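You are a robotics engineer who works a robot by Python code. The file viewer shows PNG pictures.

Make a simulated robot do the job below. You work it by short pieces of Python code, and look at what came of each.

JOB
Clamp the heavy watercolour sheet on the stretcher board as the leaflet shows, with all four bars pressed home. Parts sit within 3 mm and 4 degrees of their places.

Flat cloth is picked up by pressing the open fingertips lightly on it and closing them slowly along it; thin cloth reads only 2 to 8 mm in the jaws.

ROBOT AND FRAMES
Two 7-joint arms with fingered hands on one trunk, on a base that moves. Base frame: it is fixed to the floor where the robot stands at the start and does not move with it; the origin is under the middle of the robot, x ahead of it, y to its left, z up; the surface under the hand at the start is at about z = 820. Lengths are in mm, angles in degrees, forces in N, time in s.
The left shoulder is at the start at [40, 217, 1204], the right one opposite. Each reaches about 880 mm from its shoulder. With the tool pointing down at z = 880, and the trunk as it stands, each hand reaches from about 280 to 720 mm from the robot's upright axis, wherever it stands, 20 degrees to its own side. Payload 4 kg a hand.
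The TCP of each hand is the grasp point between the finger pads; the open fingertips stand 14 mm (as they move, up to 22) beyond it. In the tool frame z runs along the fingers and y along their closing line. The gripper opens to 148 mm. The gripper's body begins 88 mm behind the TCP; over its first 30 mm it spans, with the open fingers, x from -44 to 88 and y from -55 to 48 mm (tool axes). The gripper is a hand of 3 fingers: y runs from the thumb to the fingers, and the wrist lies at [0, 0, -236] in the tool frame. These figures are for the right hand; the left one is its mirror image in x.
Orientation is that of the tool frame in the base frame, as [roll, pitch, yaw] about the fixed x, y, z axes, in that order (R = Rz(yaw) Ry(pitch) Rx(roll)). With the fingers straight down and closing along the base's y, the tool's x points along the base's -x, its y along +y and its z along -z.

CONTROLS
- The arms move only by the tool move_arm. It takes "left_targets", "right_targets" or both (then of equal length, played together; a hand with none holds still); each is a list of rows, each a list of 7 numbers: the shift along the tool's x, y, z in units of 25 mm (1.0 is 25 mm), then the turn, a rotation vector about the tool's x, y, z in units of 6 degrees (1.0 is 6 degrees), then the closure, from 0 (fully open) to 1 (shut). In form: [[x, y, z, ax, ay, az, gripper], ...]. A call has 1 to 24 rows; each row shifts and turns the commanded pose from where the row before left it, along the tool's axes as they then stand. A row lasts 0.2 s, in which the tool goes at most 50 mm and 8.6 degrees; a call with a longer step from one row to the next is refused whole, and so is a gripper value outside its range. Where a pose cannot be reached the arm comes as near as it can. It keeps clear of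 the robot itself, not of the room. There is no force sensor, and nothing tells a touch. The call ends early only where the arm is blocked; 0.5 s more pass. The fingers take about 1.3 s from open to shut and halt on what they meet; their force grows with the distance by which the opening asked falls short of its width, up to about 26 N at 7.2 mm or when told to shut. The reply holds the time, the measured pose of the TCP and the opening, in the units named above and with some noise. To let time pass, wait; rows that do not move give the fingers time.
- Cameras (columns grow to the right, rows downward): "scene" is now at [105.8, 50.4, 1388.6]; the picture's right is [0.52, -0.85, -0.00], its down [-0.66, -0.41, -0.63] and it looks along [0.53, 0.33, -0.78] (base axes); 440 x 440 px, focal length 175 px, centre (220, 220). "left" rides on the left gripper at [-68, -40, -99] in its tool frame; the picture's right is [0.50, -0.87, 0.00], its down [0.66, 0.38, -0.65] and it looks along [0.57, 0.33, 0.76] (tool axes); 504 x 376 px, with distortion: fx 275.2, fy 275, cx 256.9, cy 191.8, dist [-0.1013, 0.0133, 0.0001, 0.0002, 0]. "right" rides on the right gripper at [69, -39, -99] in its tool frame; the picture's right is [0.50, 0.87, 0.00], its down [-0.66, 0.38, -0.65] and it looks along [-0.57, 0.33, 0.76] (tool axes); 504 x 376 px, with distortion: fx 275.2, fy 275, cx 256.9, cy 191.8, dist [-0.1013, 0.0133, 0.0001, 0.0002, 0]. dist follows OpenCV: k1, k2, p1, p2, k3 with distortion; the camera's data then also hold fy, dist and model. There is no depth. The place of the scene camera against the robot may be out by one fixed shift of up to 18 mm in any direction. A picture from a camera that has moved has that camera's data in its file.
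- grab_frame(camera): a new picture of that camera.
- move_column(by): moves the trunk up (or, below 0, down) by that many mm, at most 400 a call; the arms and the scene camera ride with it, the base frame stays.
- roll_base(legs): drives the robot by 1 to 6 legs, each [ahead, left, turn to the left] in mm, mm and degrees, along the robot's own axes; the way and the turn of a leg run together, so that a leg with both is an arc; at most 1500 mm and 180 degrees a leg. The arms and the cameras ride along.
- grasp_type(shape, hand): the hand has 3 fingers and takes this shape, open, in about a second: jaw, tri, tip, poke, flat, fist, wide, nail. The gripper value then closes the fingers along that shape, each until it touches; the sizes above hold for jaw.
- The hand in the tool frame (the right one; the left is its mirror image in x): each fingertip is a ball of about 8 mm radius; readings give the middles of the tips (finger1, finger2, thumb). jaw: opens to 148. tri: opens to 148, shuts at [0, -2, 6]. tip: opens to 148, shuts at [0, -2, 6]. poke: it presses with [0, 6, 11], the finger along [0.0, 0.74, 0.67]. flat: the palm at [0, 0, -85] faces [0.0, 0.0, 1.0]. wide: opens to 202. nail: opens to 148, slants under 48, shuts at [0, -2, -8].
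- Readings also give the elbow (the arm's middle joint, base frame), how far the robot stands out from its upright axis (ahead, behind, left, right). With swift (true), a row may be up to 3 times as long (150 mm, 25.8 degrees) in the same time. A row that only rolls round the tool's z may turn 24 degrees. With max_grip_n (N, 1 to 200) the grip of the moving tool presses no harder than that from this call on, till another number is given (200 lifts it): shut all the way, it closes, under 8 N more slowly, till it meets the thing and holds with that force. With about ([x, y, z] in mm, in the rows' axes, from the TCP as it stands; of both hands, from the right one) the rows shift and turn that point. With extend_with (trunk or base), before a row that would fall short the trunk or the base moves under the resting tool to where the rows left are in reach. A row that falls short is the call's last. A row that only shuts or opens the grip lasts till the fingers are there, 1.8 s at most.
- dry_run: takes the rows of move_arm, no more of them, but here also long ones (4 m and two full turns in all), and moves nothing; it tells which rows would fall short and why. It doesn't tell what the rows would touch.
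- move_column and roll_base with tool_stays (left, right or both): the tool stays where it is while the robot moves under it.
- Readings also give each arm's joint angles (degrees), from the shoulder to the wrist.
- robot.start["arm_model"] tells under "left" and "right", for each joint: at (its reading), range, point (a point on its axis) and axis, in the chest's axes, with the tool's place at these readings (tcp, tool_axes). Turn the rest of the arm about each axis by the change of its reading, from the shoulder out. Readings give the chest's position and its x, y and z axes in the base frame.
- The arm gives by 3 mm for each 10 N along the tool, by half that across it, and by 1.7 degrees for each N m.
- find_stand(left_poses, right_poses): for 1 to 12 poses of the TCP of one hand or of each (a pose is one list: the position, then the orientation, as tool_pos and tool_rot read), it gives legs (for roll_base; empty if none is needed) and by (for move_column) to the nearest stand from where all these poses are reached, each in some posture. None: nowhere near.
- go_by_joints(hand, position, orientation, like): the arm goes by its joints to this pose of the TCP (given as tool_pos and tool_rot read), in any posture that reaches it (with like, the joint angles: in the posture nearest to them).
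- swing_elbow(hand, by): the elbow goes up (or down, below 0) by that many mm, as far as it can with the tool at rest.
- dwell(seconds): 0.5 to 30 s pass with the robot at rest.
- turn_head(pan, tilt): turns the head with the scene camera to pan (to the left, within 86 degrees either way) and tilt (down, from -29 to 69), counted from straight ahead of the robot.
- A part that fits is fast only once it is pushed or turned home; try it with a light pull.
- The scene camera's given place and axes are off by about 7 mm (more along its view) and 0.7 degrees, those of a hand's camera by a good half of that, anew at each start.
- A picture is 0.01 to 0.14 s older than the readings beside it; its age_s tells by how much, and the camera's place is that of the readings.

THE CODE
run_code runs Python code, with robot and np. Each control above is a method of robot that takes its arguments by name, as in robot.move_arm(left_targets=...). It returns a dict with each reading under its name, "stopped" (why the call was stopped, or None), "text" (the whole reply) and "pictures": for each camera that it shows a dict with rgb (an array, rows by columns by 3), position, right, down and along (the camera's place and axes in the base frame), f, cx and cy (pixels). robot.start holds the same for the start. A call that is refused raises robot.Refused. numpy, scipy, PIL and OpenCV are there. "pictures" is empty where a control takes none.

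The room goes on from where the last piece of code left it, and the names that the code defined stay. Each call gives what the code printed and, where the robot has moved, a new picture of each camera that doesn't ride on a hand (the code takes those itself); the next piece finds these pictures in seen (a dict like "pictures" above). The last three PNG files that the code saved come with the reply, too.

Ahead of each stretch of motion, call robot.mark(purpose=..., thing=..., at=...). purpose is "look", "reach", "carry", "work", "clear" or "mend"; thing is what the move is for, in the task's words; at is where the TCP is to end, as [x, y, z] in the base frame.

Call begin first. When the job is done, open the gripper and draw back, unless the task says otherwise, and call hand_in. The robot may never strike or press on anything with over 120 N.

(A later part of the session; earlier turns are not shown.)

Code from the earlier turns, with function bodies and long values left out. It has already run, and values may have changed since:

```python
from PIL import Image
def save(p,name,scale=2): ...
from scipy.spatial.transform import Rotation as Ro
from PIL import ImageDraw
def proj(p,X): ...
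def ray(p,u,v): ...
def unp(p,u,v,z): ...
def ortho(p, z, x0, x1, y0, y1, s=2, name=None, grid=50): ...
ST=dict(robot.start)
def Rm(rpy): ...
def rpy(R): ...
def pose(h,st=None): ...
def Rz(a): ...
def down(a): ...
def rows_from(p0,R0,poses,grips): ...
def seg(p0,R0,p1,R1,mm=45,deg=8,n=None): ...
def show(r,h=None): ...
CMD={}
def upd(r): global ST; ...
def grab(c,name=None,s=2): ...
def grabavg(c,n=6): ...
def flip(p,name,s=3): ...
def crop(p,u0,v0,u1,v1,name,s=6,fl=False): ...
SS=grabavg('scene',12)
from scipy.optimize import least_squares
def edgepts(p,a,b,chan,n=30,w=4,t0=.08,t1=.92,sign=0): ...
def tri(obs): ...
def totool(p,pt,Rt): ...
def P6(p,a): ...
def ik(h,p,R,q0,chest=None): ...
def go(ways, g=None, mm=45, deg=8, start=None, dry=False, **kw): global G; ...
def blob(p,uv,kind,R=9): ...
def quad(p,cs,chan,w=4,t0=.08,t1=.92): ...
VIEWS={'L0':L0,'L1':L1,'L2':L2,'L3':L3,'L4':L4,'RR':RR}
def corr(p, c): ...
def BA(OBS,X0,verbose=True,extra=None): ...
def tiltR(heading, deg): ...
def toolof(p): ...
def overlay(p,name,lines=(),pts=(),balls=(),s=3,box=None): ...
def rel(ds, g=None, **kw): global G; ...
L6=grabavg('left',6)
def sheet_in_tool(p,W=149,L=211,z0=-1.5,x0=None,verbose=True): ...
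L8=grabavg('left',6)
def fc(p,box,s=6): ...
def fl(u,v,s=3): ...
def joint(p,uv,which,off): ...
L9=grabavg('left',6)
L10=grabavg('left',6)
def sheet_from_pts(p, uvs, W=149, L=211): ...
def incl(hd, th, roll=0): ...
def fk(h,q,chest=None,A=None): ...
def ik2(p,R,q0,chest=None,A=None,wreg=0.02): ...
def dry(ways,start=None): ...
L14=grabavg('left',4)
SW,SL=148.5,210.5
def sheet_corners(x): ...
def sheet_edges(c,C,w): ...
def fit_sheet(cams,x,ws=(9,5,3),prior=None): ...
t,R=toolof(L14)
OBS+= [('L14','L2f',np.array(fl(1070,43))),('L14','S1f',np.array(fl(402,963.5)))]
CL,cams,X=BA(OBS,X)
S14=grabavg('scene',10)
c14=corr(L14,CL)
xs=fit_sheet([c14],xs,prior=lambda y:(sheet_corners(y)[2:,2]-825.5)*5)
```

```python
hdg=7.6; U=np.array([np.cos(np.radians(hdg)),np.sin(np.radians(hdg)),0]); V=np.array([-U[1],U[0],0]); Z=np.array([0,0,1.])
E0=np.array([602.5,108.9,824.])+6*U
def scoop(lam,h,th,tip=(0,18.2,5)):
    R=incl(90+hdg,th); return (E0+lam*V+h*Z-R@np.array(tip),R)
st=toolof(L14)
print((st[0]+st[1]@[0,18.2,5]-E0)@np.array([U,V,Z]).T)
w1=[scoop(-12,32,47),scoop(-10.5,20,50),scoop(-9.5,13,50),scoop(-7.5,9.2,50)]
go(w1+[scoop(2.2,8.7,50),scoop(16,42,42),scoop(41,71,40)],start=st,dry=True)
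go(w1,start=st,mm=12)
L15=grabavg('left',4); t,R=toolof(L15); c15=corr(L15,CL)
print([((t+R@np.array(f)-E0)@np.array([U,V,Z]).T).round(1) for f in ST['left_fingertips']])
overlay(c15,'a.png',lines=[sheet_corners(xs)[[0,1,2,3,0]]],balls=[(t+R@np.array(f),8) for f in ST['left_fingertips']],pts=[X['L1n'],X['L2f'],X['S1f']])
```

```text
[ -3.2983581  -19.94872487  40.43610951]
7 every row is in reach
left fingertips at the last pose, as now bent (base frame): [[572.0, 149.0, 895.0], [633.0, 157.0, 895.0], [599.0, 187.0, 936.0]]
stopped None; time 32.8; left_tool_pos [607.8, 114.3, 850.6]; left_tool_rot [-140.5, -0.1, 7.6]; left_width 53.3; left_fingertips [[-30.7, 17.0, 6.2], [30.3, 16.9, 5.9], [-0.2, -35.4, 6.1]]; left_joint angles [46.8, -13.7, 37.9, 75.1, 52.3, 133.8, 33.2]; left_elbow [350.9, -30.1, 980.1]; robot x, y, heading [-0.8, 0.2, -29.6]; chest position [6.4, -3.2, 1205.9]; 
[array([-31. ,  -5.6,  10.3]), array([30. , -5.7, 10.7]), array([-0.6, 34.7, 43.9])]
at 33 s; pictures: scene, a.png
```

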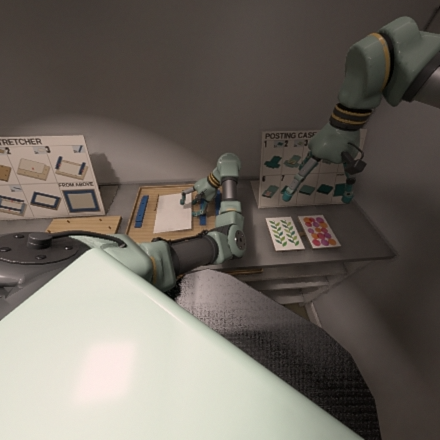

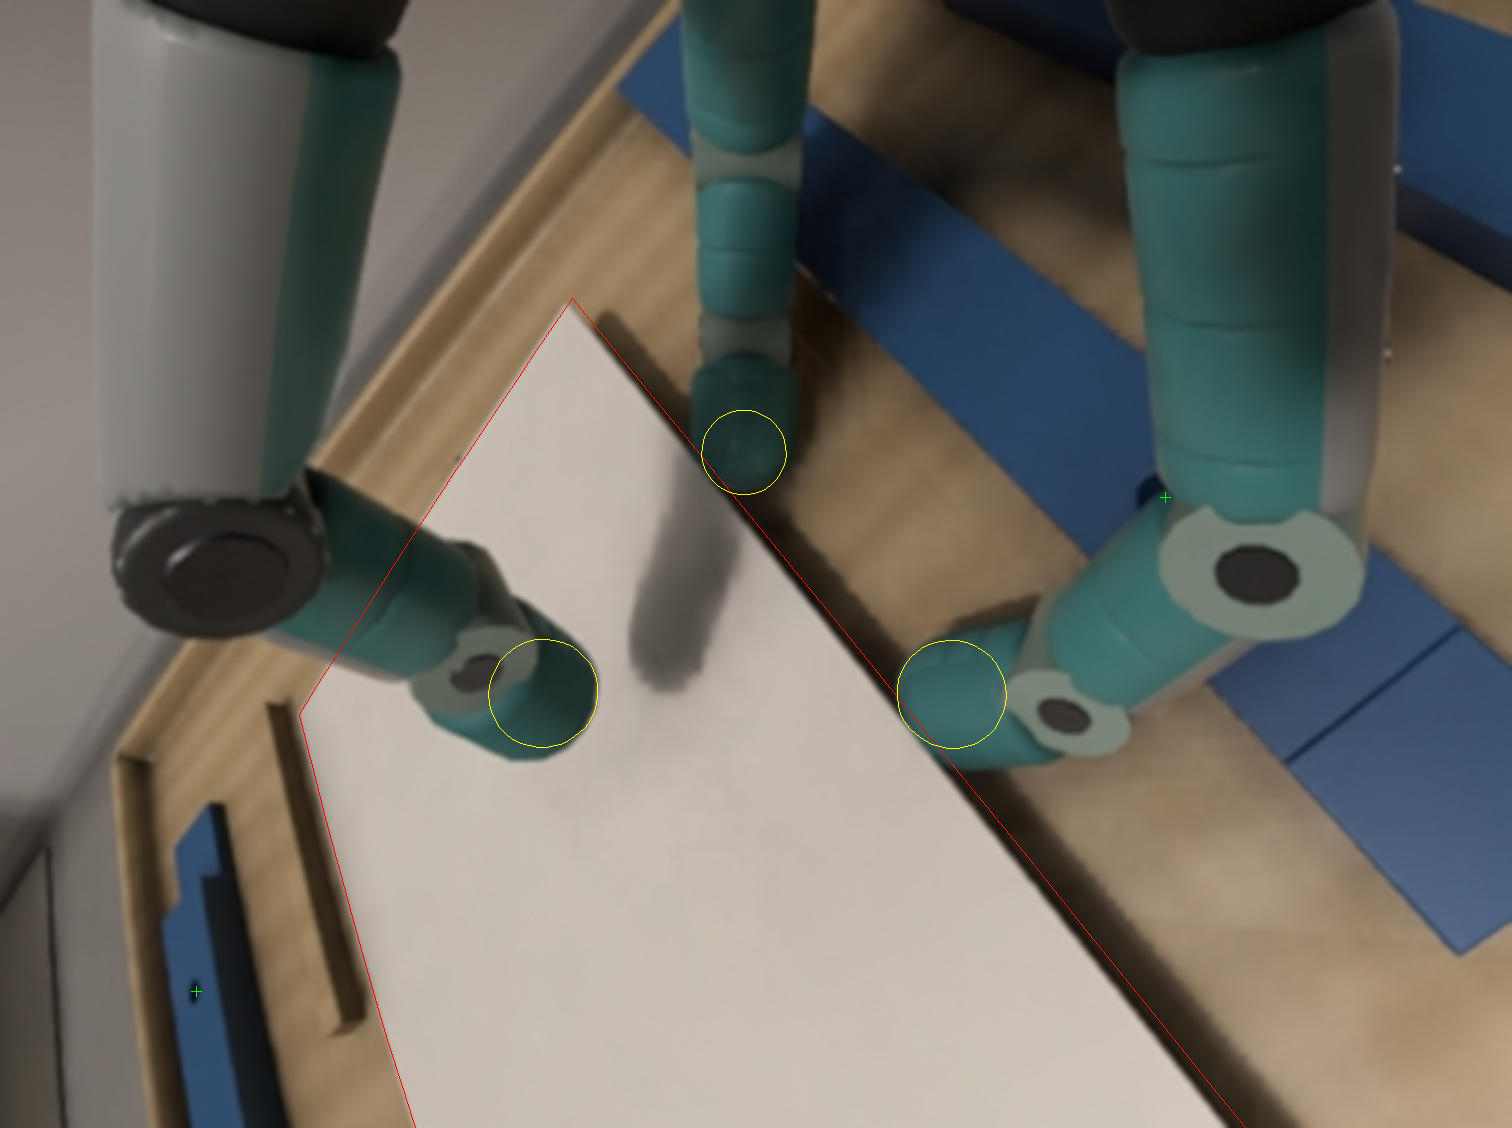

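```python
TIP=(0,17.3,5.8)
st=toolof(L15)
go([scoop(-3,8.8,50,TIP),scoop(0.5,8.8,50,TIP),scoop(3.5,9.2,50,TIP),scoop(5.5,12,49,TIP),scoop(7,17,48,TIP)],start=st,mm=12)
L16=grabavg('left',4); t,R=toolof(L16); c16=corr(L16,CL)
print([((t+R@np.array(f)-E0)@np.array([U,V,Z]).T).round(1) for f in ST['left_fingertips']])
def hinged(al,lamh=156.):
    a=np.radians(al); cen=E0-6*U+lamh*V+Z*1.2+(SW/2)*(-np.cos(a)*V+np.sin(a)*Z)
    return np.r_[cen,(Ro.from_euler('z',hdg,degrees=True)*Ro.from_euler('x',-al,degrees=True)).as_rotvec(degrees=True)]
x16=fit_sheet([c16],hinged(9),ws=(14,8,4,3),prior=lambda y:(sheet_corners(y)[2:,2]-825.5)*5)
overlay(c16,'a.png',lines=[sheet_corners(x16)[[0,1,2,3,0]]],balls=[(t+R@np.array(f),8) for f in ST['left_fingertips']],pts=[X['L1n'],X['L2f'],X['S1f']])
```

```text
stopped None; time 34.5; left_tool_pos [605.7, 127.4, 856.6]; left_tool_rot [-138.2, 0.2, 7.6]; left_width 54.2; left_fingertips [[-31.1, 18.1, 5.3], [30.9, 17.8, 6.1], [-0.2, -35.4, 6.1]]; left_joint angles [46.5, -13.5, 38.1, 76.0, 50.6, 133.0, 32.0]; left_elbow [345.3, -26.6, 974.7]; robot x, y, heading [-0.8, 0.3, -29.6]; chest position [6.9, -2.9, 1205.9]; 
[array([-32.2,   6.7,  15.2]), array([29.8,  7.3, 14.6]), array([-1.1, 47. , 50.2])]
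edges [[46, 43, 40, 0]] res 0.08
[[491.9 103.4 847.4]
 [700.9 128.5 848.1]
 [683.5 274.4 826.2]
 [474.5 249.3 825.5]] [ 5.8767e+02  1.8890e+02  8.3678e+02 -8.4600e+00 -6.9000e-01  6.8200e+00]
at 35 s; pictures: scene, a.png
```

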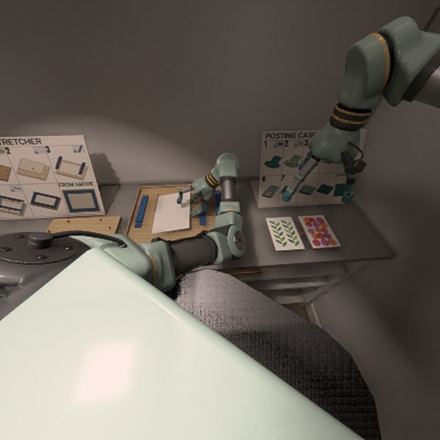

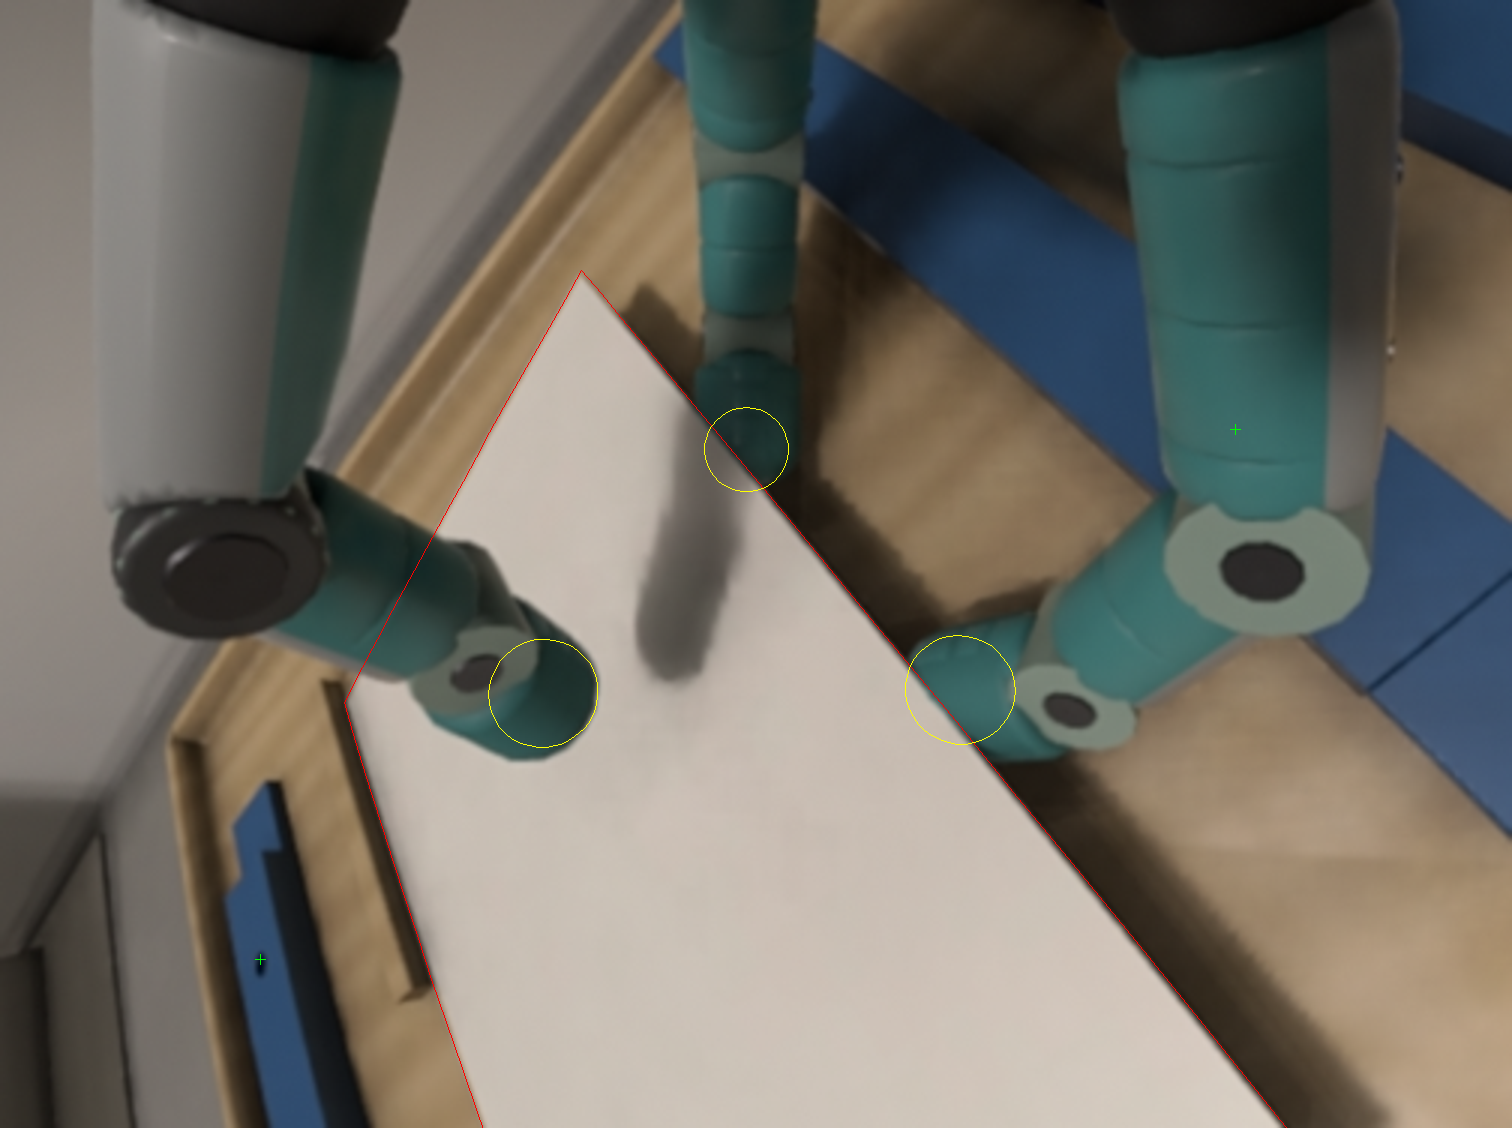

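```python
def arc(al,o,th,lamh=154.7,tip=TIP):
    a=np.radians(al); e=np.array([lamh-SW*np.cos(a),0.5+SW*np.sin(a)]); b=e+o*np.array([np.cos(a),-np.sin(a)])-8.3*np.array([np.sin(a),np.cos(a)])
    return scoop(b[0],b[1],th,tip)
st=toolof(L16)
go([arc(12,0.5,46),arc(16,2,43),arc(20,4,41),arc(24,8,39),arc(28,13,38),arc(32,18,38)],start=st,mm=16)
L17=grabavg('left',4); t,R=toolof(L17); c17=corr(L17,CL)
print([((t+R@np.array(f)-E0)@np.array([U,V,Z]).T).round(1) for f in ST['left_fingertips']])
x17=fit_sheet([c17],hinged(32,154.7)-np.r_[4*U,0,0,0],ws=(14,8,4,3),prior=lambda y:(sheet_corners(y)[2:,2]-825.5)*5)
print('in tool',((sheet_corners(x17)-t)@R).round(1))
overlay(c17,'a.png',lines=[sheet_corners(x17)[[0,1,2,3,0]]],balls=[(t+R@np.array(f),8) for f in ST['left_fingertips']],pts=[X['L1n'],X['L2f'],X['S1f']])
```

```text
stopped None; time 36.3; left_tool_pos [604.4, 156.1, 904.9]; left_tool_rot [-127.9, 0.0, 7.5]; left_width 53.8; left_fingertips [[-31.1, 18.1, 5.3], [30.9, 17.8, 6.1], [-0.2, -35.4, 6.1]]; left_joint angles [47.9, -13.7, 38.0, 77.6, 40.5, 130.6, 28.6]; left_elbow [351.9, -29.4, 985.1]; robot x, y, heading [-0.8, 0.3, -29.6]; chest position [4.6, -2.5, 1204.9]; 
[array([-30.1,  40.1,  62.9]), array([31.9, 40.9, 62.5]), array([  0.9,  73.6, 104.6])]
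edges [[34, 48, 49, 0]] res 0.19
[[482.1 123.7 903.7]
 [691.3 147.  908.3]
 [679.  272.6 830.1]
 [469.8 249.3 825.5]] [580.56 198.15 866.89 -31.67  -2.98   5.84]
in tool [[-124.4   11.   -12.5]
 [  86.     9.6  -19. ]
 [  90.4   -6.2  128.6]
 [-119.9   -4.9  135.1]]
at 36 s; pictures: scene, a.png
```

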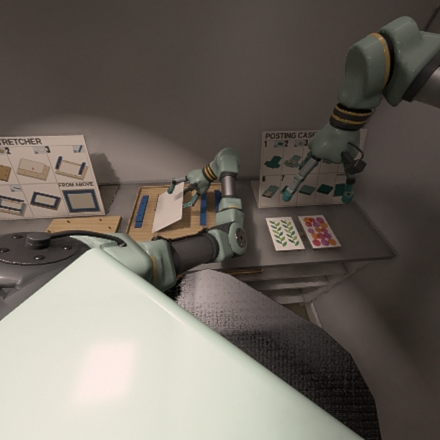

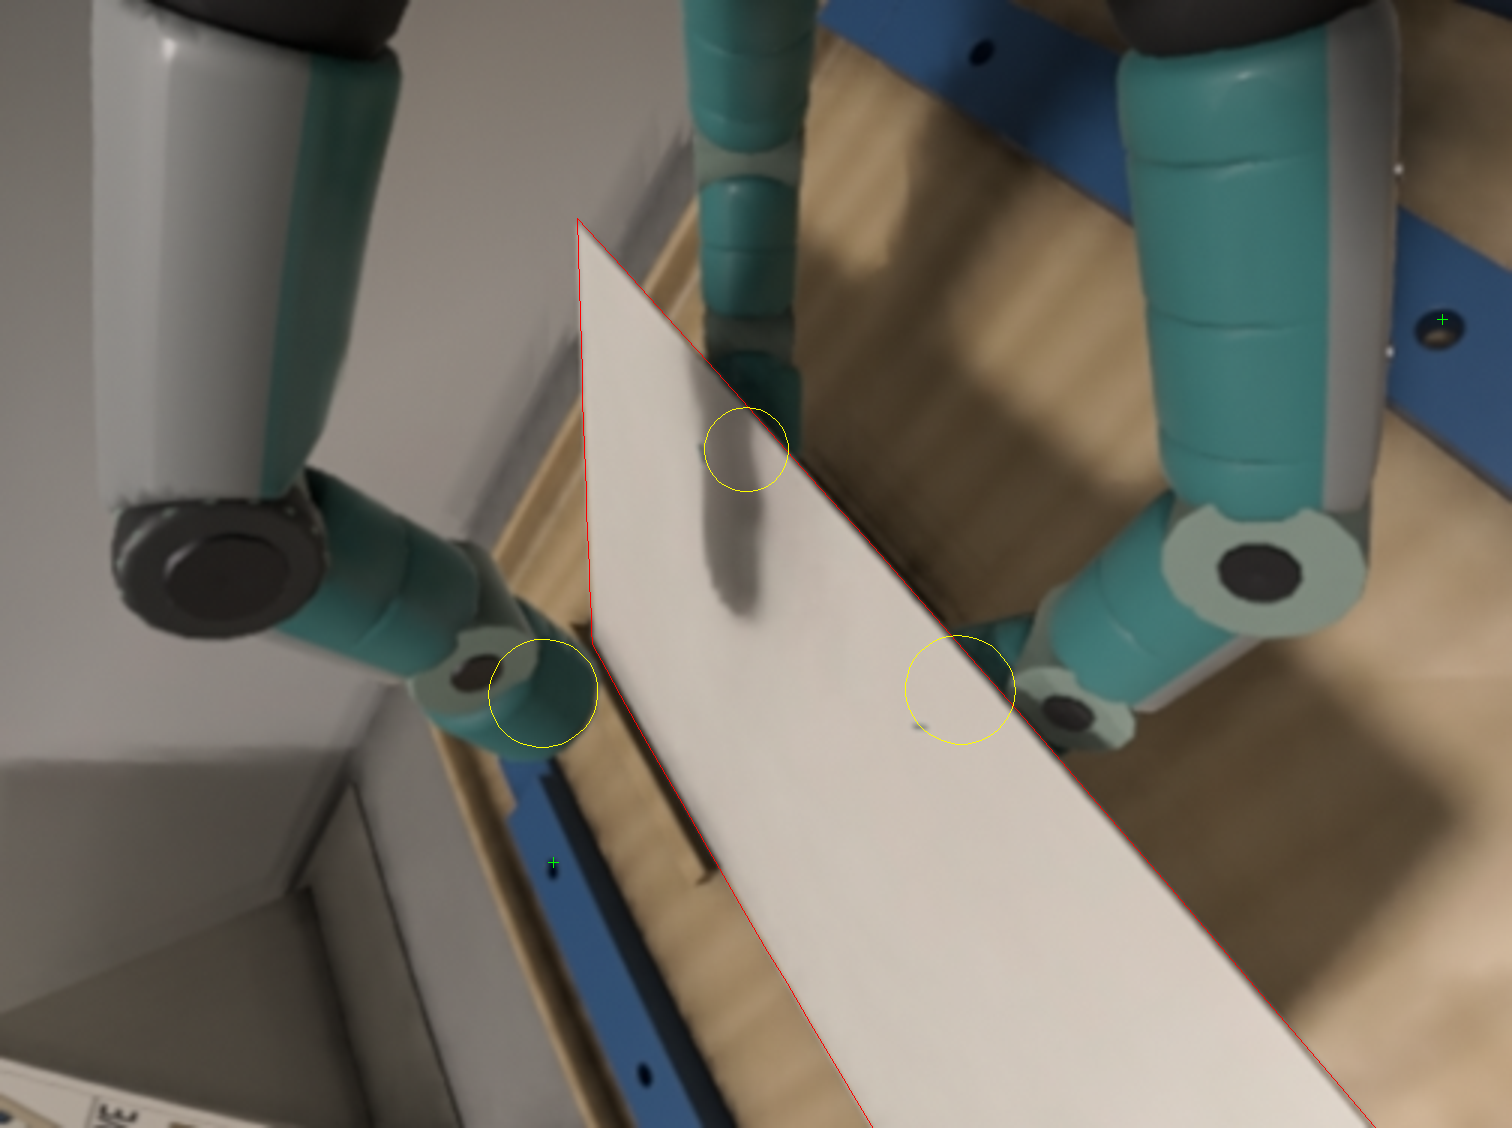

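```python
rel([(0,0,0,0.87),(0,0,0,1.0)],max_grip_n=15)
robot.mark(purpose='carry',thing='watercolour sheet',at=[440,508,970])
p,R=CMD['left']
go([(p+[0,0,6]-2*V,R),(p+[0,0,25]-4*V,R)],start=(p,R),mm=10)
L18=grabavg('left',4); flip(L18,'a.png',3)
```

```text
stopped None; time 38.7; left_tool_pos [604.3, 156.3, 904.9]; left_tool_rot [-127.8, 0.0, 7.5]; left_width 0.6; left_fingertips [[-6.1, 4.1, 5.0], [5.4, 3.7, 5.2], [-0.8, -6.8, 6.1]]; left_joint angles [47.8, -13.7, 38.0, 77.5, 40.4, 130.6, 28.7]; left_elbow [353.7, -29.2, 983.1]; robot x, y, heading [-0.8, 0.3, -29.6]; chest position [4.6, -2.6, 1204.9]; 
cmd [602.4 155.  903.8] [-128.     0.     7.6]
stopped None; time 39.8; left_tool_pos [605.4, 152.6, 930.9]; left_tool_rot [-127.9, 0.0, 7.5]; left_width 0.1; left_fingertips [[-6.1, 4.1, 5.0], [5.4, 3.7, 5.2], [-0.8, -6.8, 6.1]]; left_joint angles [50.5, -15.0, 39.1, 79.2, 37.2, 130.4, 25.9]; left_elbow [357.9, -40.9, 995.1]; robot x, y, heading [-0.8, 0.3, -29.6]; chest position [4.6, -2.7, 1204.9];
at 40 s; pictures: scene, a.png
```

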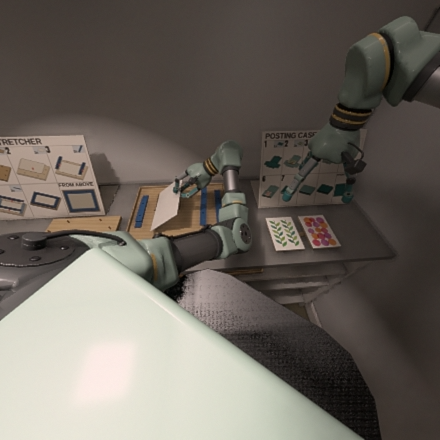

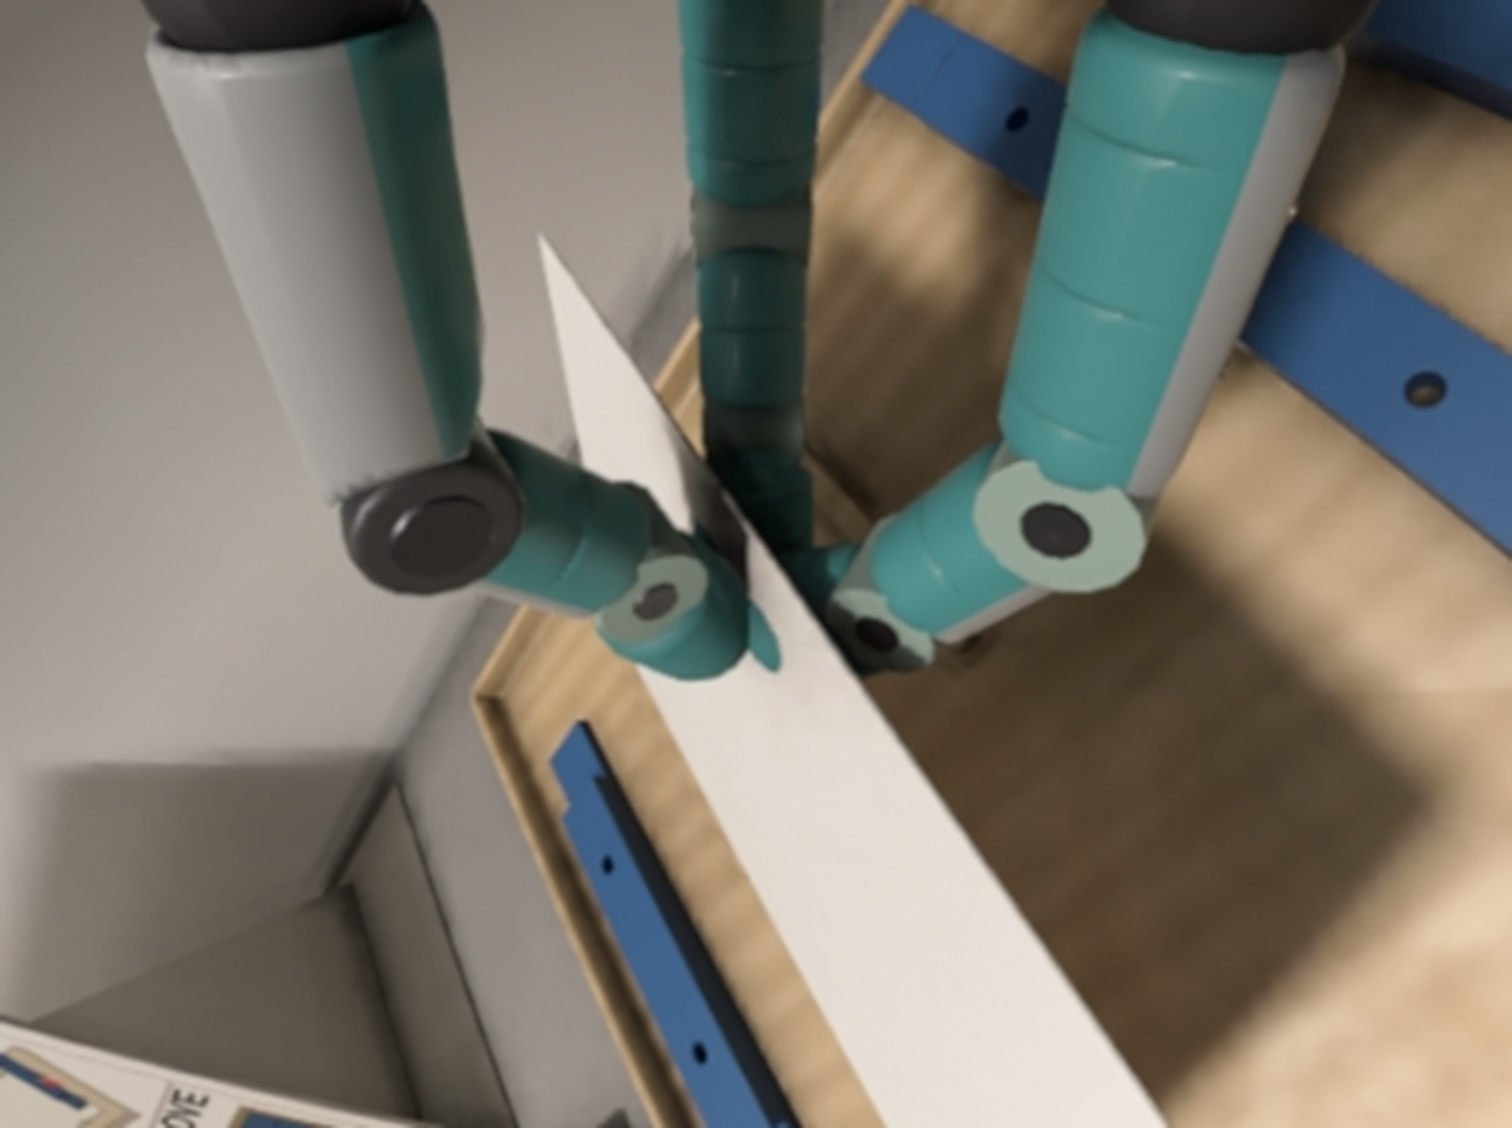

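```python
def sp(u,v): return np.array([190+u/11-.5,170+v/11-.5])
so=[(SS,'S1f',sp(395,247)),(SS,'S1n',sp(325,356)),(SS,'L1f',sp(1049,368)),(SS,'L1n',sp(965,582)),(SS,'L2f',sp(1191,489)),(SS,'L2n',sp(1133,731)),(SS,'S2r',sp(497,769)),(SS,'pRf',sp(35,369)),
 (SS,'sh2',sp(597,207)),(SS,'sh3',sp(948,313)),(SS,'sh0',sp(801,722)),(SS,'sh1',sp(407,581)),
 (S14,'S1f',np.array([120+22.9-.5,170+33.2-.5])),(S14,'S1n',np.array([120+19.6-.5,170+45.3-.5])),(S14,'L2n',np.array([120+99.6-.5,170+49.2-.5]))]
f=lambda c: np.r_[np.concatenate([(proj(corr(p,c),X[n])-uv)/.3 for p,n,uv in so]),c/np.array([14,14,14,.6,.6,.6])]
s=least_squares(f,np.zeros(6),loss='soft_l1'); CS=s.x; print(CS.round(2),(s.fun[:-6]*.3).round(1))
S18=grabavg('scene',10); cS=corr(S18,CS); c18=corr(L18,CL); t,R=toolof(L18)
def from_tool(t,R,xt):
    # xt: centre in tool, small rotation; sheet x along tool x, sheet y along tool z
    Rb=np.array([[1,0,0],[0,0,-1],[0,1,0.]])
    return np.r_[t+R@xt[:3],Ro.from_matrix(R@Ro.from_rotvec(xt[3:],degrees=True).as_matrix()@Rb).as_rotvec(degrees=True)]
xt=np.array([-14,-2,58,0,0,0.])
C=sheet_corners(from_tool(t,R,xt)); print(C.round(1))
def overlayS(p,name,box,lines=(),pts=(),s=10):
    im=Image.fromarray(p['rgb'][box[1]:box[3],box[0]:box[2]]); im=im.resize((im.width*s,im.height*s),Image.BICUBIC); D=ImageDraw.Draw(im)
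    T=lambda X:(proj(p,X)+.5-np.array(box[:2]))*s
    for l in lines: D.line([tuple(x) for x in T(np.array(l))],fill=(255,0,0))
    for x in pts:
        u,v=T(x); D.line([(u-5,v),(u+5,v)],fill=(0,255,0)); D.line([(u,v-5),(u,v+5)],fill=(0,255,0))
    im.save(name)
overlayS(cS,'b.png',(120,150,230,250),[C[[0,1,2,3,0]]],[X[n] for n in ['S1f','S1n','L1n','L2n']])
overlay(c18,'a.png',lines=[C[[0,1,2,3,0]]])
```

```text
[-6.64 18.87 -0.97  0.09  1.77 -0.07] [-0.4 -0.1 -0.3 -0.2 -0.   0.3  0.4 -0.1  0.2  0.1  0.4 -0.  -0.1  0.4
 -0.6 -0.1 -0.4 -0.  -0.4 -0.3 -0.1  0.  -0.3  0.2  0.5 -0.2  0.8  0.
  1.8 -0.1]
[[488.1 123.7 941.6]
 [696.8 151.2 941.9]
 [681.6 267.4 850.7]
 [472.9 239.9 850.4]]
at 40 s; pictures: b.png, a.png
```

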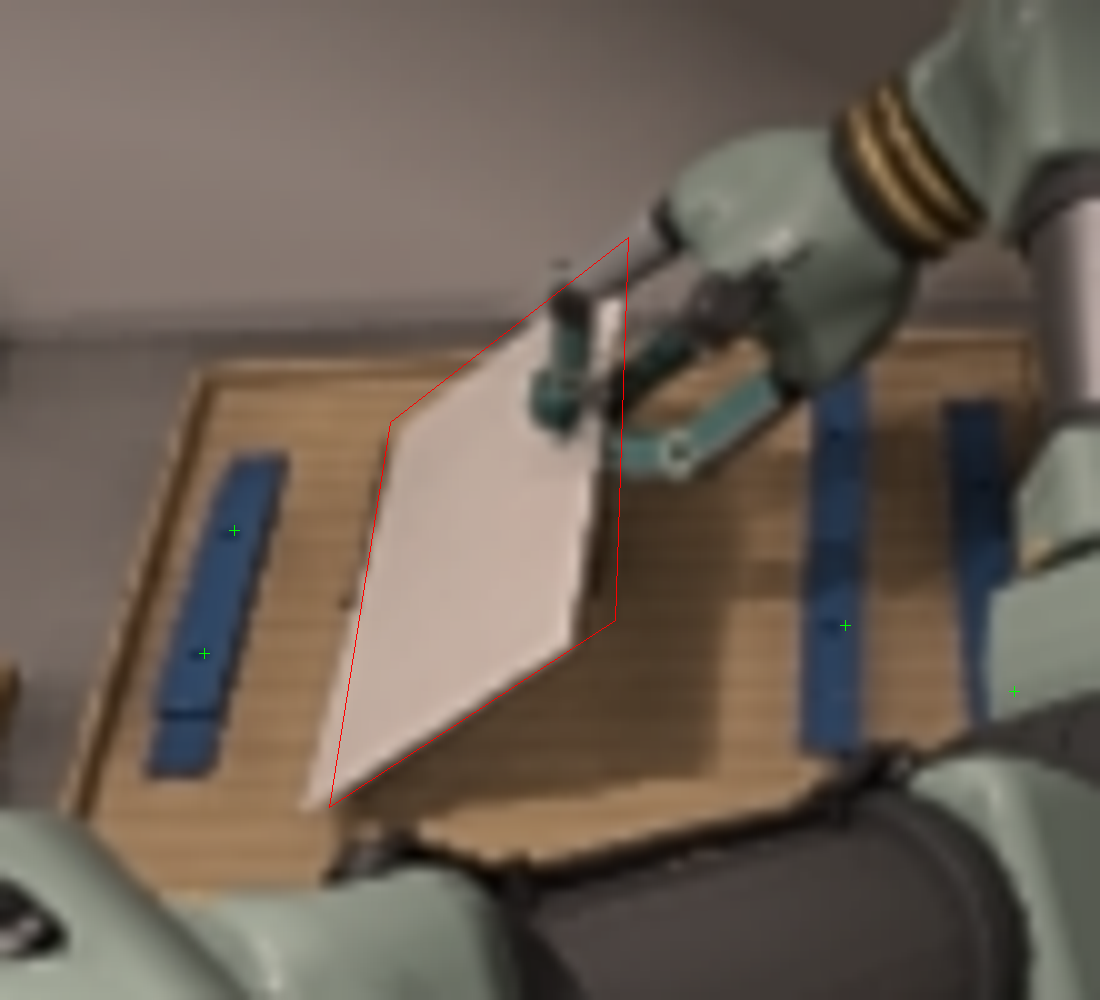

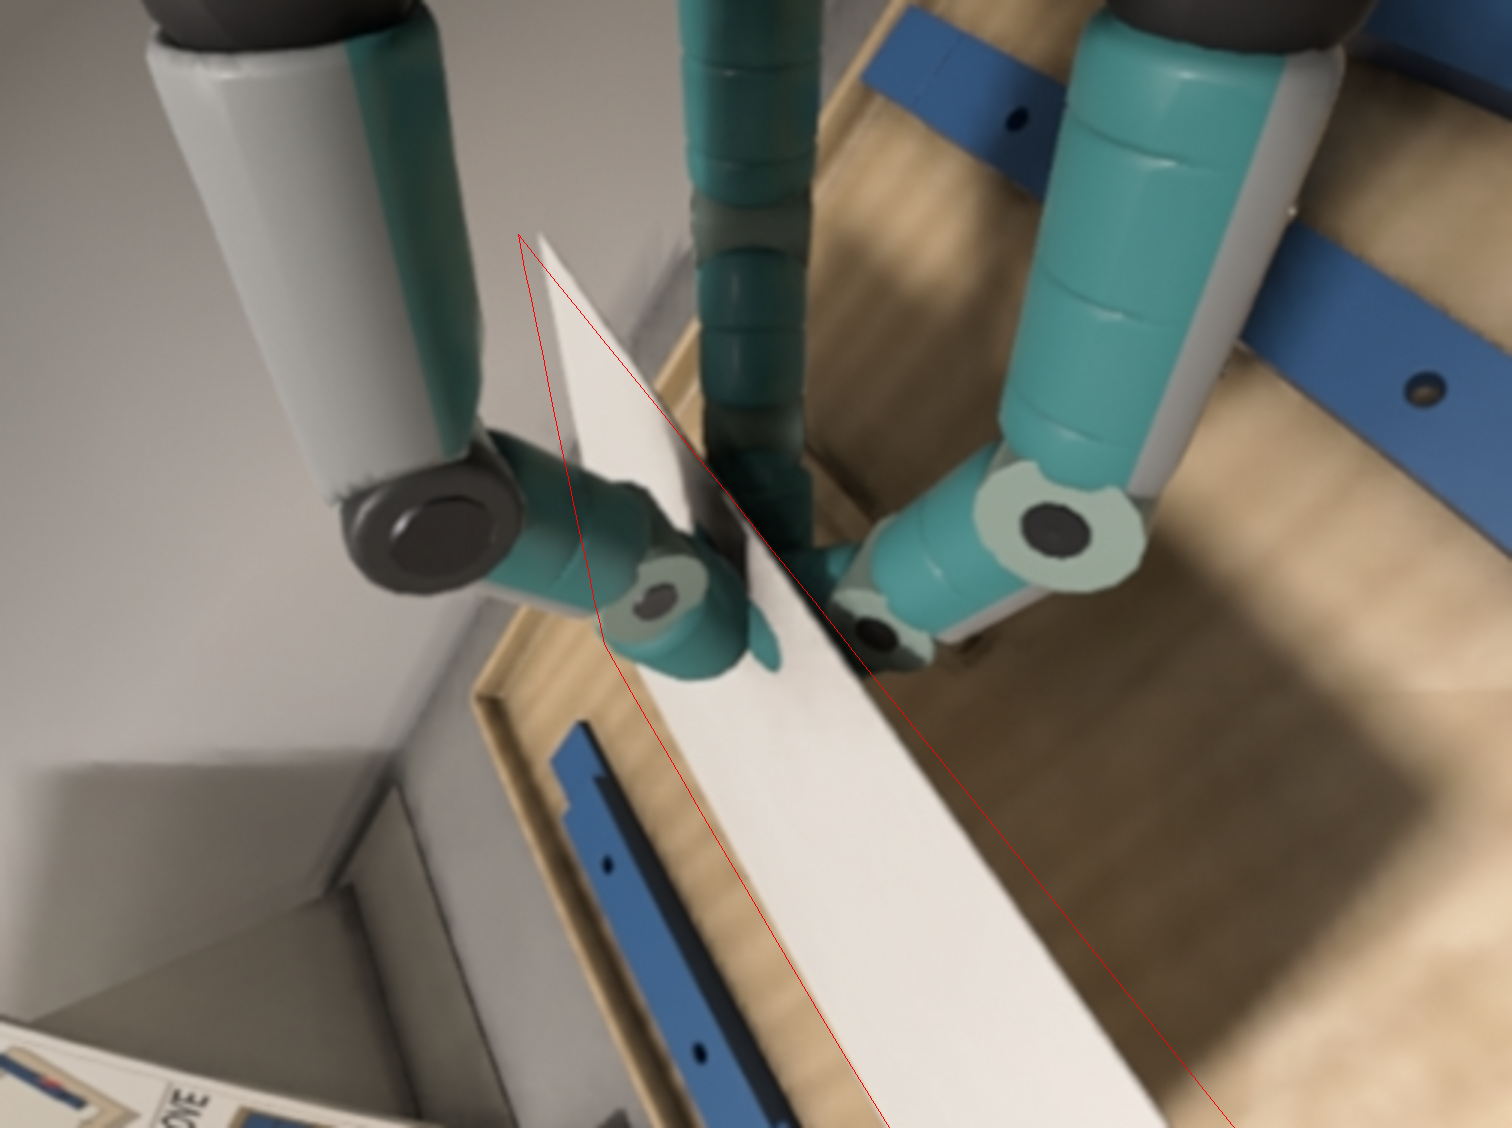

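```python
def white_edges(c,C,w,skip=()):
    rgb=c['rgb'].astype(float); H,Wd=rgb.shape[:2]; ch=rgb[...,2]*0.7+rgb[...,0]*0.3; E=[]; cen=C.mean(0)
    k=2 if Wd==440 else 3
    for i in range(4):
        if i in skip: continue
        A,Bb=C[i],C[(i+1)%4]; d=(Bb-A)/np.linalg.norm(Bb-A); inn=cen-(A+Bb)/2; inn/=np.linalg.norm(inn)
        for t in np.linspace(.03,.97,30 if Wd==440 else 60):
            a=A+(Bb-A)*t; ua,ub=proj(c,a-d),proj(c,a+d)
            if not(np.isfinite(ua).all() and np.isfinite(ub).all() and 8<ua[0]<Wd-9 and 8<ua[1]<H-9): continue
            tt=(ub-ua)/np.linalg.norm(ub-ua); nn=np.array([-tt[1],tt[0]]); sg=np.sign(nn@(proj(c,a+inn*2)-proj(c,a)))
            e=edgepts(c,ua,ub,ch,n=1,w=w,t0=.5,t1=.5,sign=sg); nn*=sg
            if not len(e): continue
            g=lambda q: rgb[int(np.clip(round(q[1]),0,H-1)),int(np.clip(round(q[0]),0,Wd-1))]
            ci,co=g(e[0]+k*nn),g(e[0]-k*nn)
            if 0.76<ci[2]/(ci[0]+1)<1.02 and ci[0]>ci[1] and ci[2]>co[2]+18 and co[0]>=co[1] and ci[2]>100: E.append((i,ray(c,*e[0])))
    return E
def fit_held(cams,t,R,xt,ws=(8,5,3,3),prior=None):
    for w in ws:
        C=sheet_corners(from_tool(t,R,xt)); Es=[white_edges(c,C,w if c['rgb'].shape[1]!=440 else max(2,w/2)) for c in cams]
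        def f(y):
            C=sheet_corners(from_tool(t,R,y[:6])); r=[]
            for c,E in zip(cams,Es):
                sh=y[6:9] if c['rgb'].shape[1]==440 else 0
                o=c['position']+sh
                N=[np.cross(C[i]-o,C[(i+1)%4]-o) for i in range(4)]; N=[n/np.linalg.norm(n) for n in N]
                r+=[c['f']*N[i]@d for i,d in E]
            Rr=Ro.from_rotvec(y[3:6],degrees=True).as_matrix()
            return np.r_[r,(y[:6]-xt)*0.02,y[6:9]*0.3,prior(y[:6]) if prior else (Rr[:,1]@(np.array([0,-2,5.5])-y[:3]))*1.0]
        s=least_squares(f,np.r_[xt,0,0,0],loss='soft_l1',f_scale=.3); xt=s.x[:6]
    C=sheet_corners(from_tool(t,R,xt))
    print('edges',[[sum(i==k for i,_ in E) for k in range(4)] for E in Es],'res',np.median(np.abs(s.fun)).round(2),'xt',s.x.round(2)); print(((C-t)@R).round(1).tolist()); print(C.round(1).tolist())
    return xt,C
sc_=lambda u,v: np.array([120+u/10-.5,150+v/10-.5])
def f0(y):
    C=sheet_corners(from_tool(t,R,y)); r=[proj(cS,C[3])-sc_(306,812),proj(cS,C[0])-sc_(570,645),proj(cS,C[2])-sc_(388,425),proj(c18,C[1])-fl(539,232)]
    for i,uv in ((0,fl(1168,1125)),(2,fl(886,1125)),(2,fl(640,672)),(1,fl(580,465))):
        n=np.cross(C[i]-c18['position'],C[(i+1)%4]-c18['position']); r.append([275*n@ray(c18,*uv)/np.linalg.norm(n)])
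    return np.concatenate(r)
s=least_squares(f0,xt); print(s.x.round(1),s.fun.round(1))
xt18,C=fit_held([c18,cS],t,R,s.x,ws=(4,3,3))
overlayS(cS,'b.png',(120,150,230,250),[C[[0,1,2,3,0]]],[X[n] for n in ['S1f','S1n','L1n','L2n']])
overlay(c18,'a.png',lines=[C[[0,1,2,3,0]]])
```

```text
[-11.5   0.4  64.6  -0.7   4.1   1.2] [ 0.5 -0.5  1.3 -0.   1.6 -0.8 -0.2 -0.2  0.3  0.3 -0.8  0.2]
edges [[35, 27, 42, 0], [20, 20, 30, 30]] res 0.07 xt [-1.638e+01 -1.350e+00  5.954e+01 -1.090e+00  2.330e+00  1.920e+00
  1.000e-02 -5.280e+00  3.100e+00]
[[-124.5, -6.3, -10.3], [85.7, 0.7, -18.9], [91.7, 3.6, 129.4], [-118.5, -3.4, 138.0]]
[[482.0, 130.2, 941.3], [691.8, 146.8, 941.5], [682.8, 261.8, 848.1], [473.0, 245.3, 847.9]]
at 40 s; pictures: b.png, a.png
```

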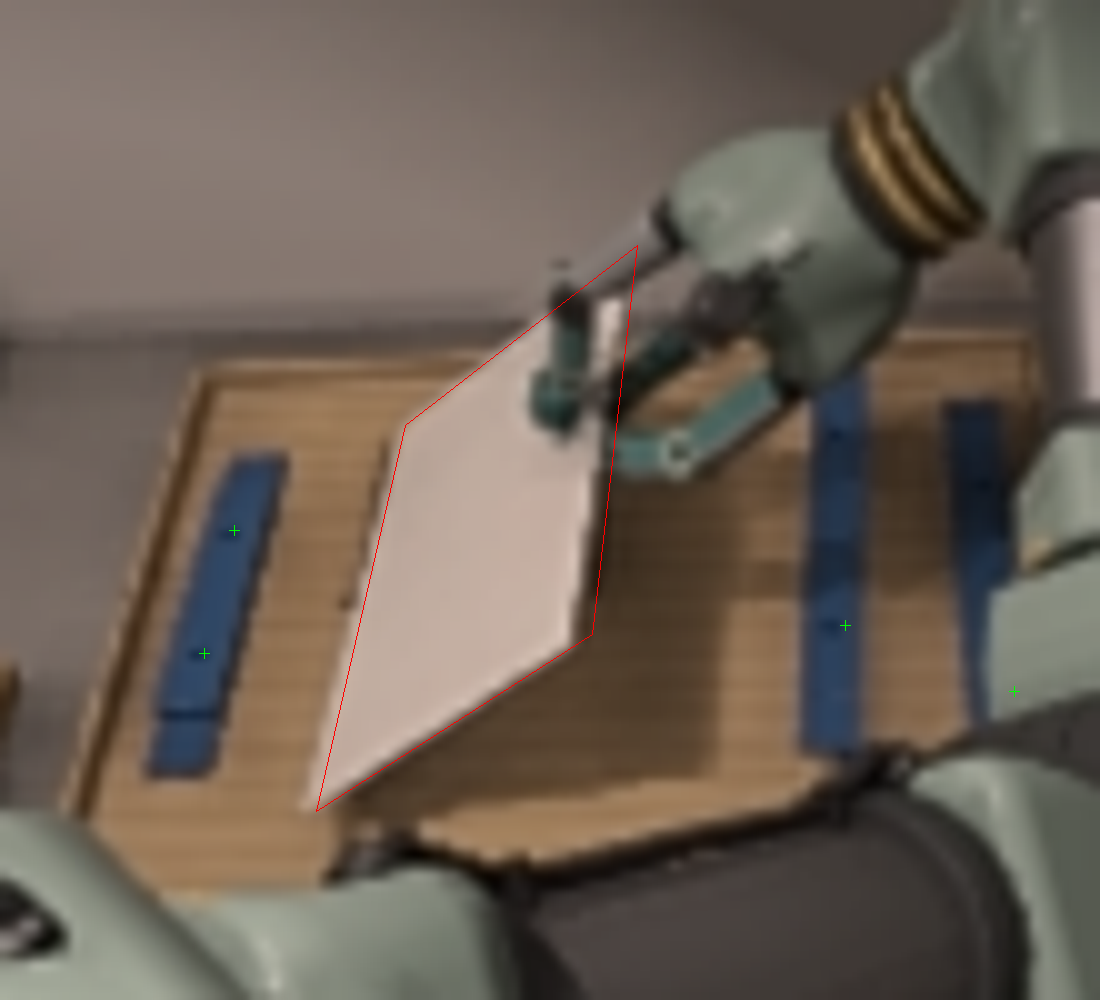

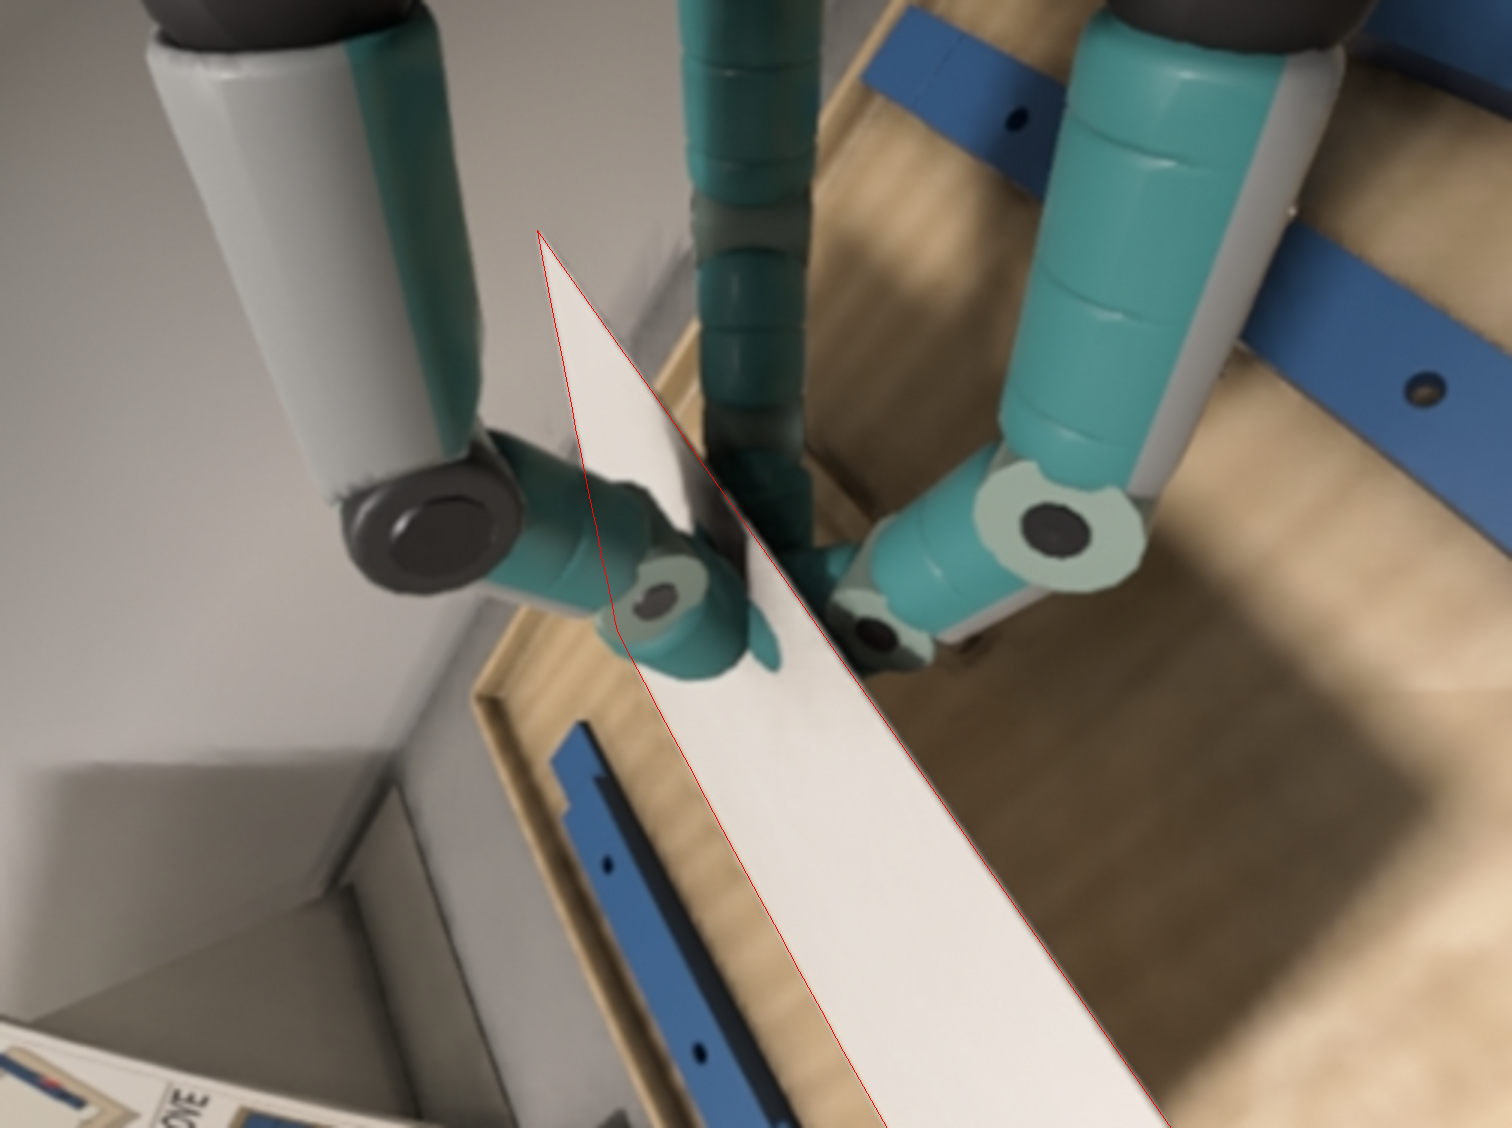

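```python
cc=lambda v:corr(VIEWS[v],CL)
print('far right corner',tri([(cc('L1'),*fl(1346,953)),(cc('L3'),*fl(1090,616)),(cc('L4'),*fl(407,691))]))
print('far left',tri([(cc('L1'),*fl(703,800)),(cc('L3'),*fl(479,521))]))
print('near left',tri([(cc('L0'),376/2-.25,199/2-.25),(cc('L3'),*fl(226,997))]))
PINS=['pLn','pLf','pFl','pFr','pRf','pRn','pNr','pNl']
BC=np.mean([X[n] for n in PINS],0); 
bu=(X['pFl']+X['pFr']-X['pNl']-X['pNr']); bv=(X['pLf']+X['pLn']-X['pRf']-X['pRn'])
bh=(np.degrees(np.arctan2(bu[1],bu[0]))*156+(np.degrees(np.arctan2(bv[1],bv[0]))-90)*218)/374; print(BC,bh)
BU=np.array([np.cos(np.radians(bh)),np.sin(np.radians(bh)),0]); BV=np.array([-BU[1],BU[0],0])
print([((X[n]-BC)@np.array([BU,BV]).T).round(1) for n in PINS])
def tool_for_sheet(H,hd,al,xt):
    Rs=incl(hd,al); Rr=Ro.from_rotvec(xt[3:],degrees=True).as_matrix(); R=Rs@Rr.T
    return np.array(H,float)-R@(xt[:3]+Rr@[0,0,SW/2]),R
Hf=BC+BU*70; Hf[2]=839.5
carry=[tool_for_sheet(H,hd,al,xt18) for H,hd,al in [((570,268,888),92,46),((540,350,895),62,62),((510,450,890),28,64),(Hf-BU*4+[0,0,24],bh,60)]]
lay=[tool_for_sheet(Hf,bh,60,xt18),(BC-BU*30+[0,0,100],incl(bh,60)),(BC-BU*62+[0,0,45],incl(bh,60)),(BC-BU*85+[0,0,15],incl(bh,60)),(BC-BU*95+[0,0,50],incl(bh,60))]
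dry(carry+lay,start=toolof(L18))
q=np.array(ST['left_joint angles']); pp,RRp=toolof(L18)
for w in carry+lay:
    for a,b in seg(pp,RRp,np.array(w[0],float),w[1],mm=80,deg=15): q,e=ik2(a,b,q)
    pp,RRp=w; print(w[0].round(),q.round(),round(e,1),fk('left',q)[2][3].round())
```

```text
far right corner (array([549.61803602, 391.04866448, 839.18136815]), [array([0.1, 0.3]), array([-0.1,  0.2]), array([-0. , -0.6])])
far left (array([520.01829753, 648.59712315, 837.40865893]), [array([-0.3,  0.5]), array([ 0.2, -0.5])])
near left (array([323.02282197, 625.9169526 , 837.57517522]), [array([ 0. , -0.1]), array([ 0.2, -0. ])])
[436.59004205 508.69287039 844.37320373] 6.595721010940604
[array([-34.9, 109.4]), array([ 34.8, 109.3]), array([77.7, 60. ]), array([ 78.2, -60.3]), array([  35.3, -109.2]), array([ -34.9, -109.4]), array([-78. , -60.2]), array([-78.2,  60.4])]
left hand would fall short: row 7, 8, 9 (row 7: joint 7 at its end (1 is at the shoulder); short by 53.0 mm and 0.0 degrees; another posture of the arm reaches the last pose; with extend_with the robot looks for a place from which the rows are in reach)
left fingertips at the last pose, as now bent (base frame): [[340.0, 505.0, 888.0], [341.0, 494.0, 888.0], [350.0, 500.0, 893.0]]
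[592. 175. 982.] [ 56. -16.  43.  91.  39. 127.  13.] 0.0 [ 366.  -56. 1024.]
[ 527.  285. 1012.] [ 65. -12.  60. 129.  63. 116. -51.] 0.0 [ 406.  -44. 1067.]
[ 466.  405. 1009.] [  85.   14.   85.  138.   75.  119. -129.] 0.0 [ 499.   99. 1181.]
[437. 490. 978.] [  97.   39.   96.  127.   76.  121. -170.] 0.0 [ 495.  257. 1234.]
[441. 490. 954.] [  93.   39.  101.  126.   80.  119. -169.] 0.0 [ 496.  257. 1214.]
[407. 505. 944.] [ 125.   50.   96.  124.   85.   87. -172.] 0.1 [ 441.  339. 1327.]
[375. 502. 889.] [ 141.   58.   95.  121.   90.   69. -172.] 23.6 [ 394.  399. 1334.]
[352. 499. 859.] [ 170.   64.   80.  117.   90.   51. -172.] 37.8 [ 324.  454. 1341.]
[342. 498. 894.] [ 170.   58.   78.  122.   87.   53. -172.] 33.4 [ 321.  440. 1372.]
at 40 s; pictures: scene
```

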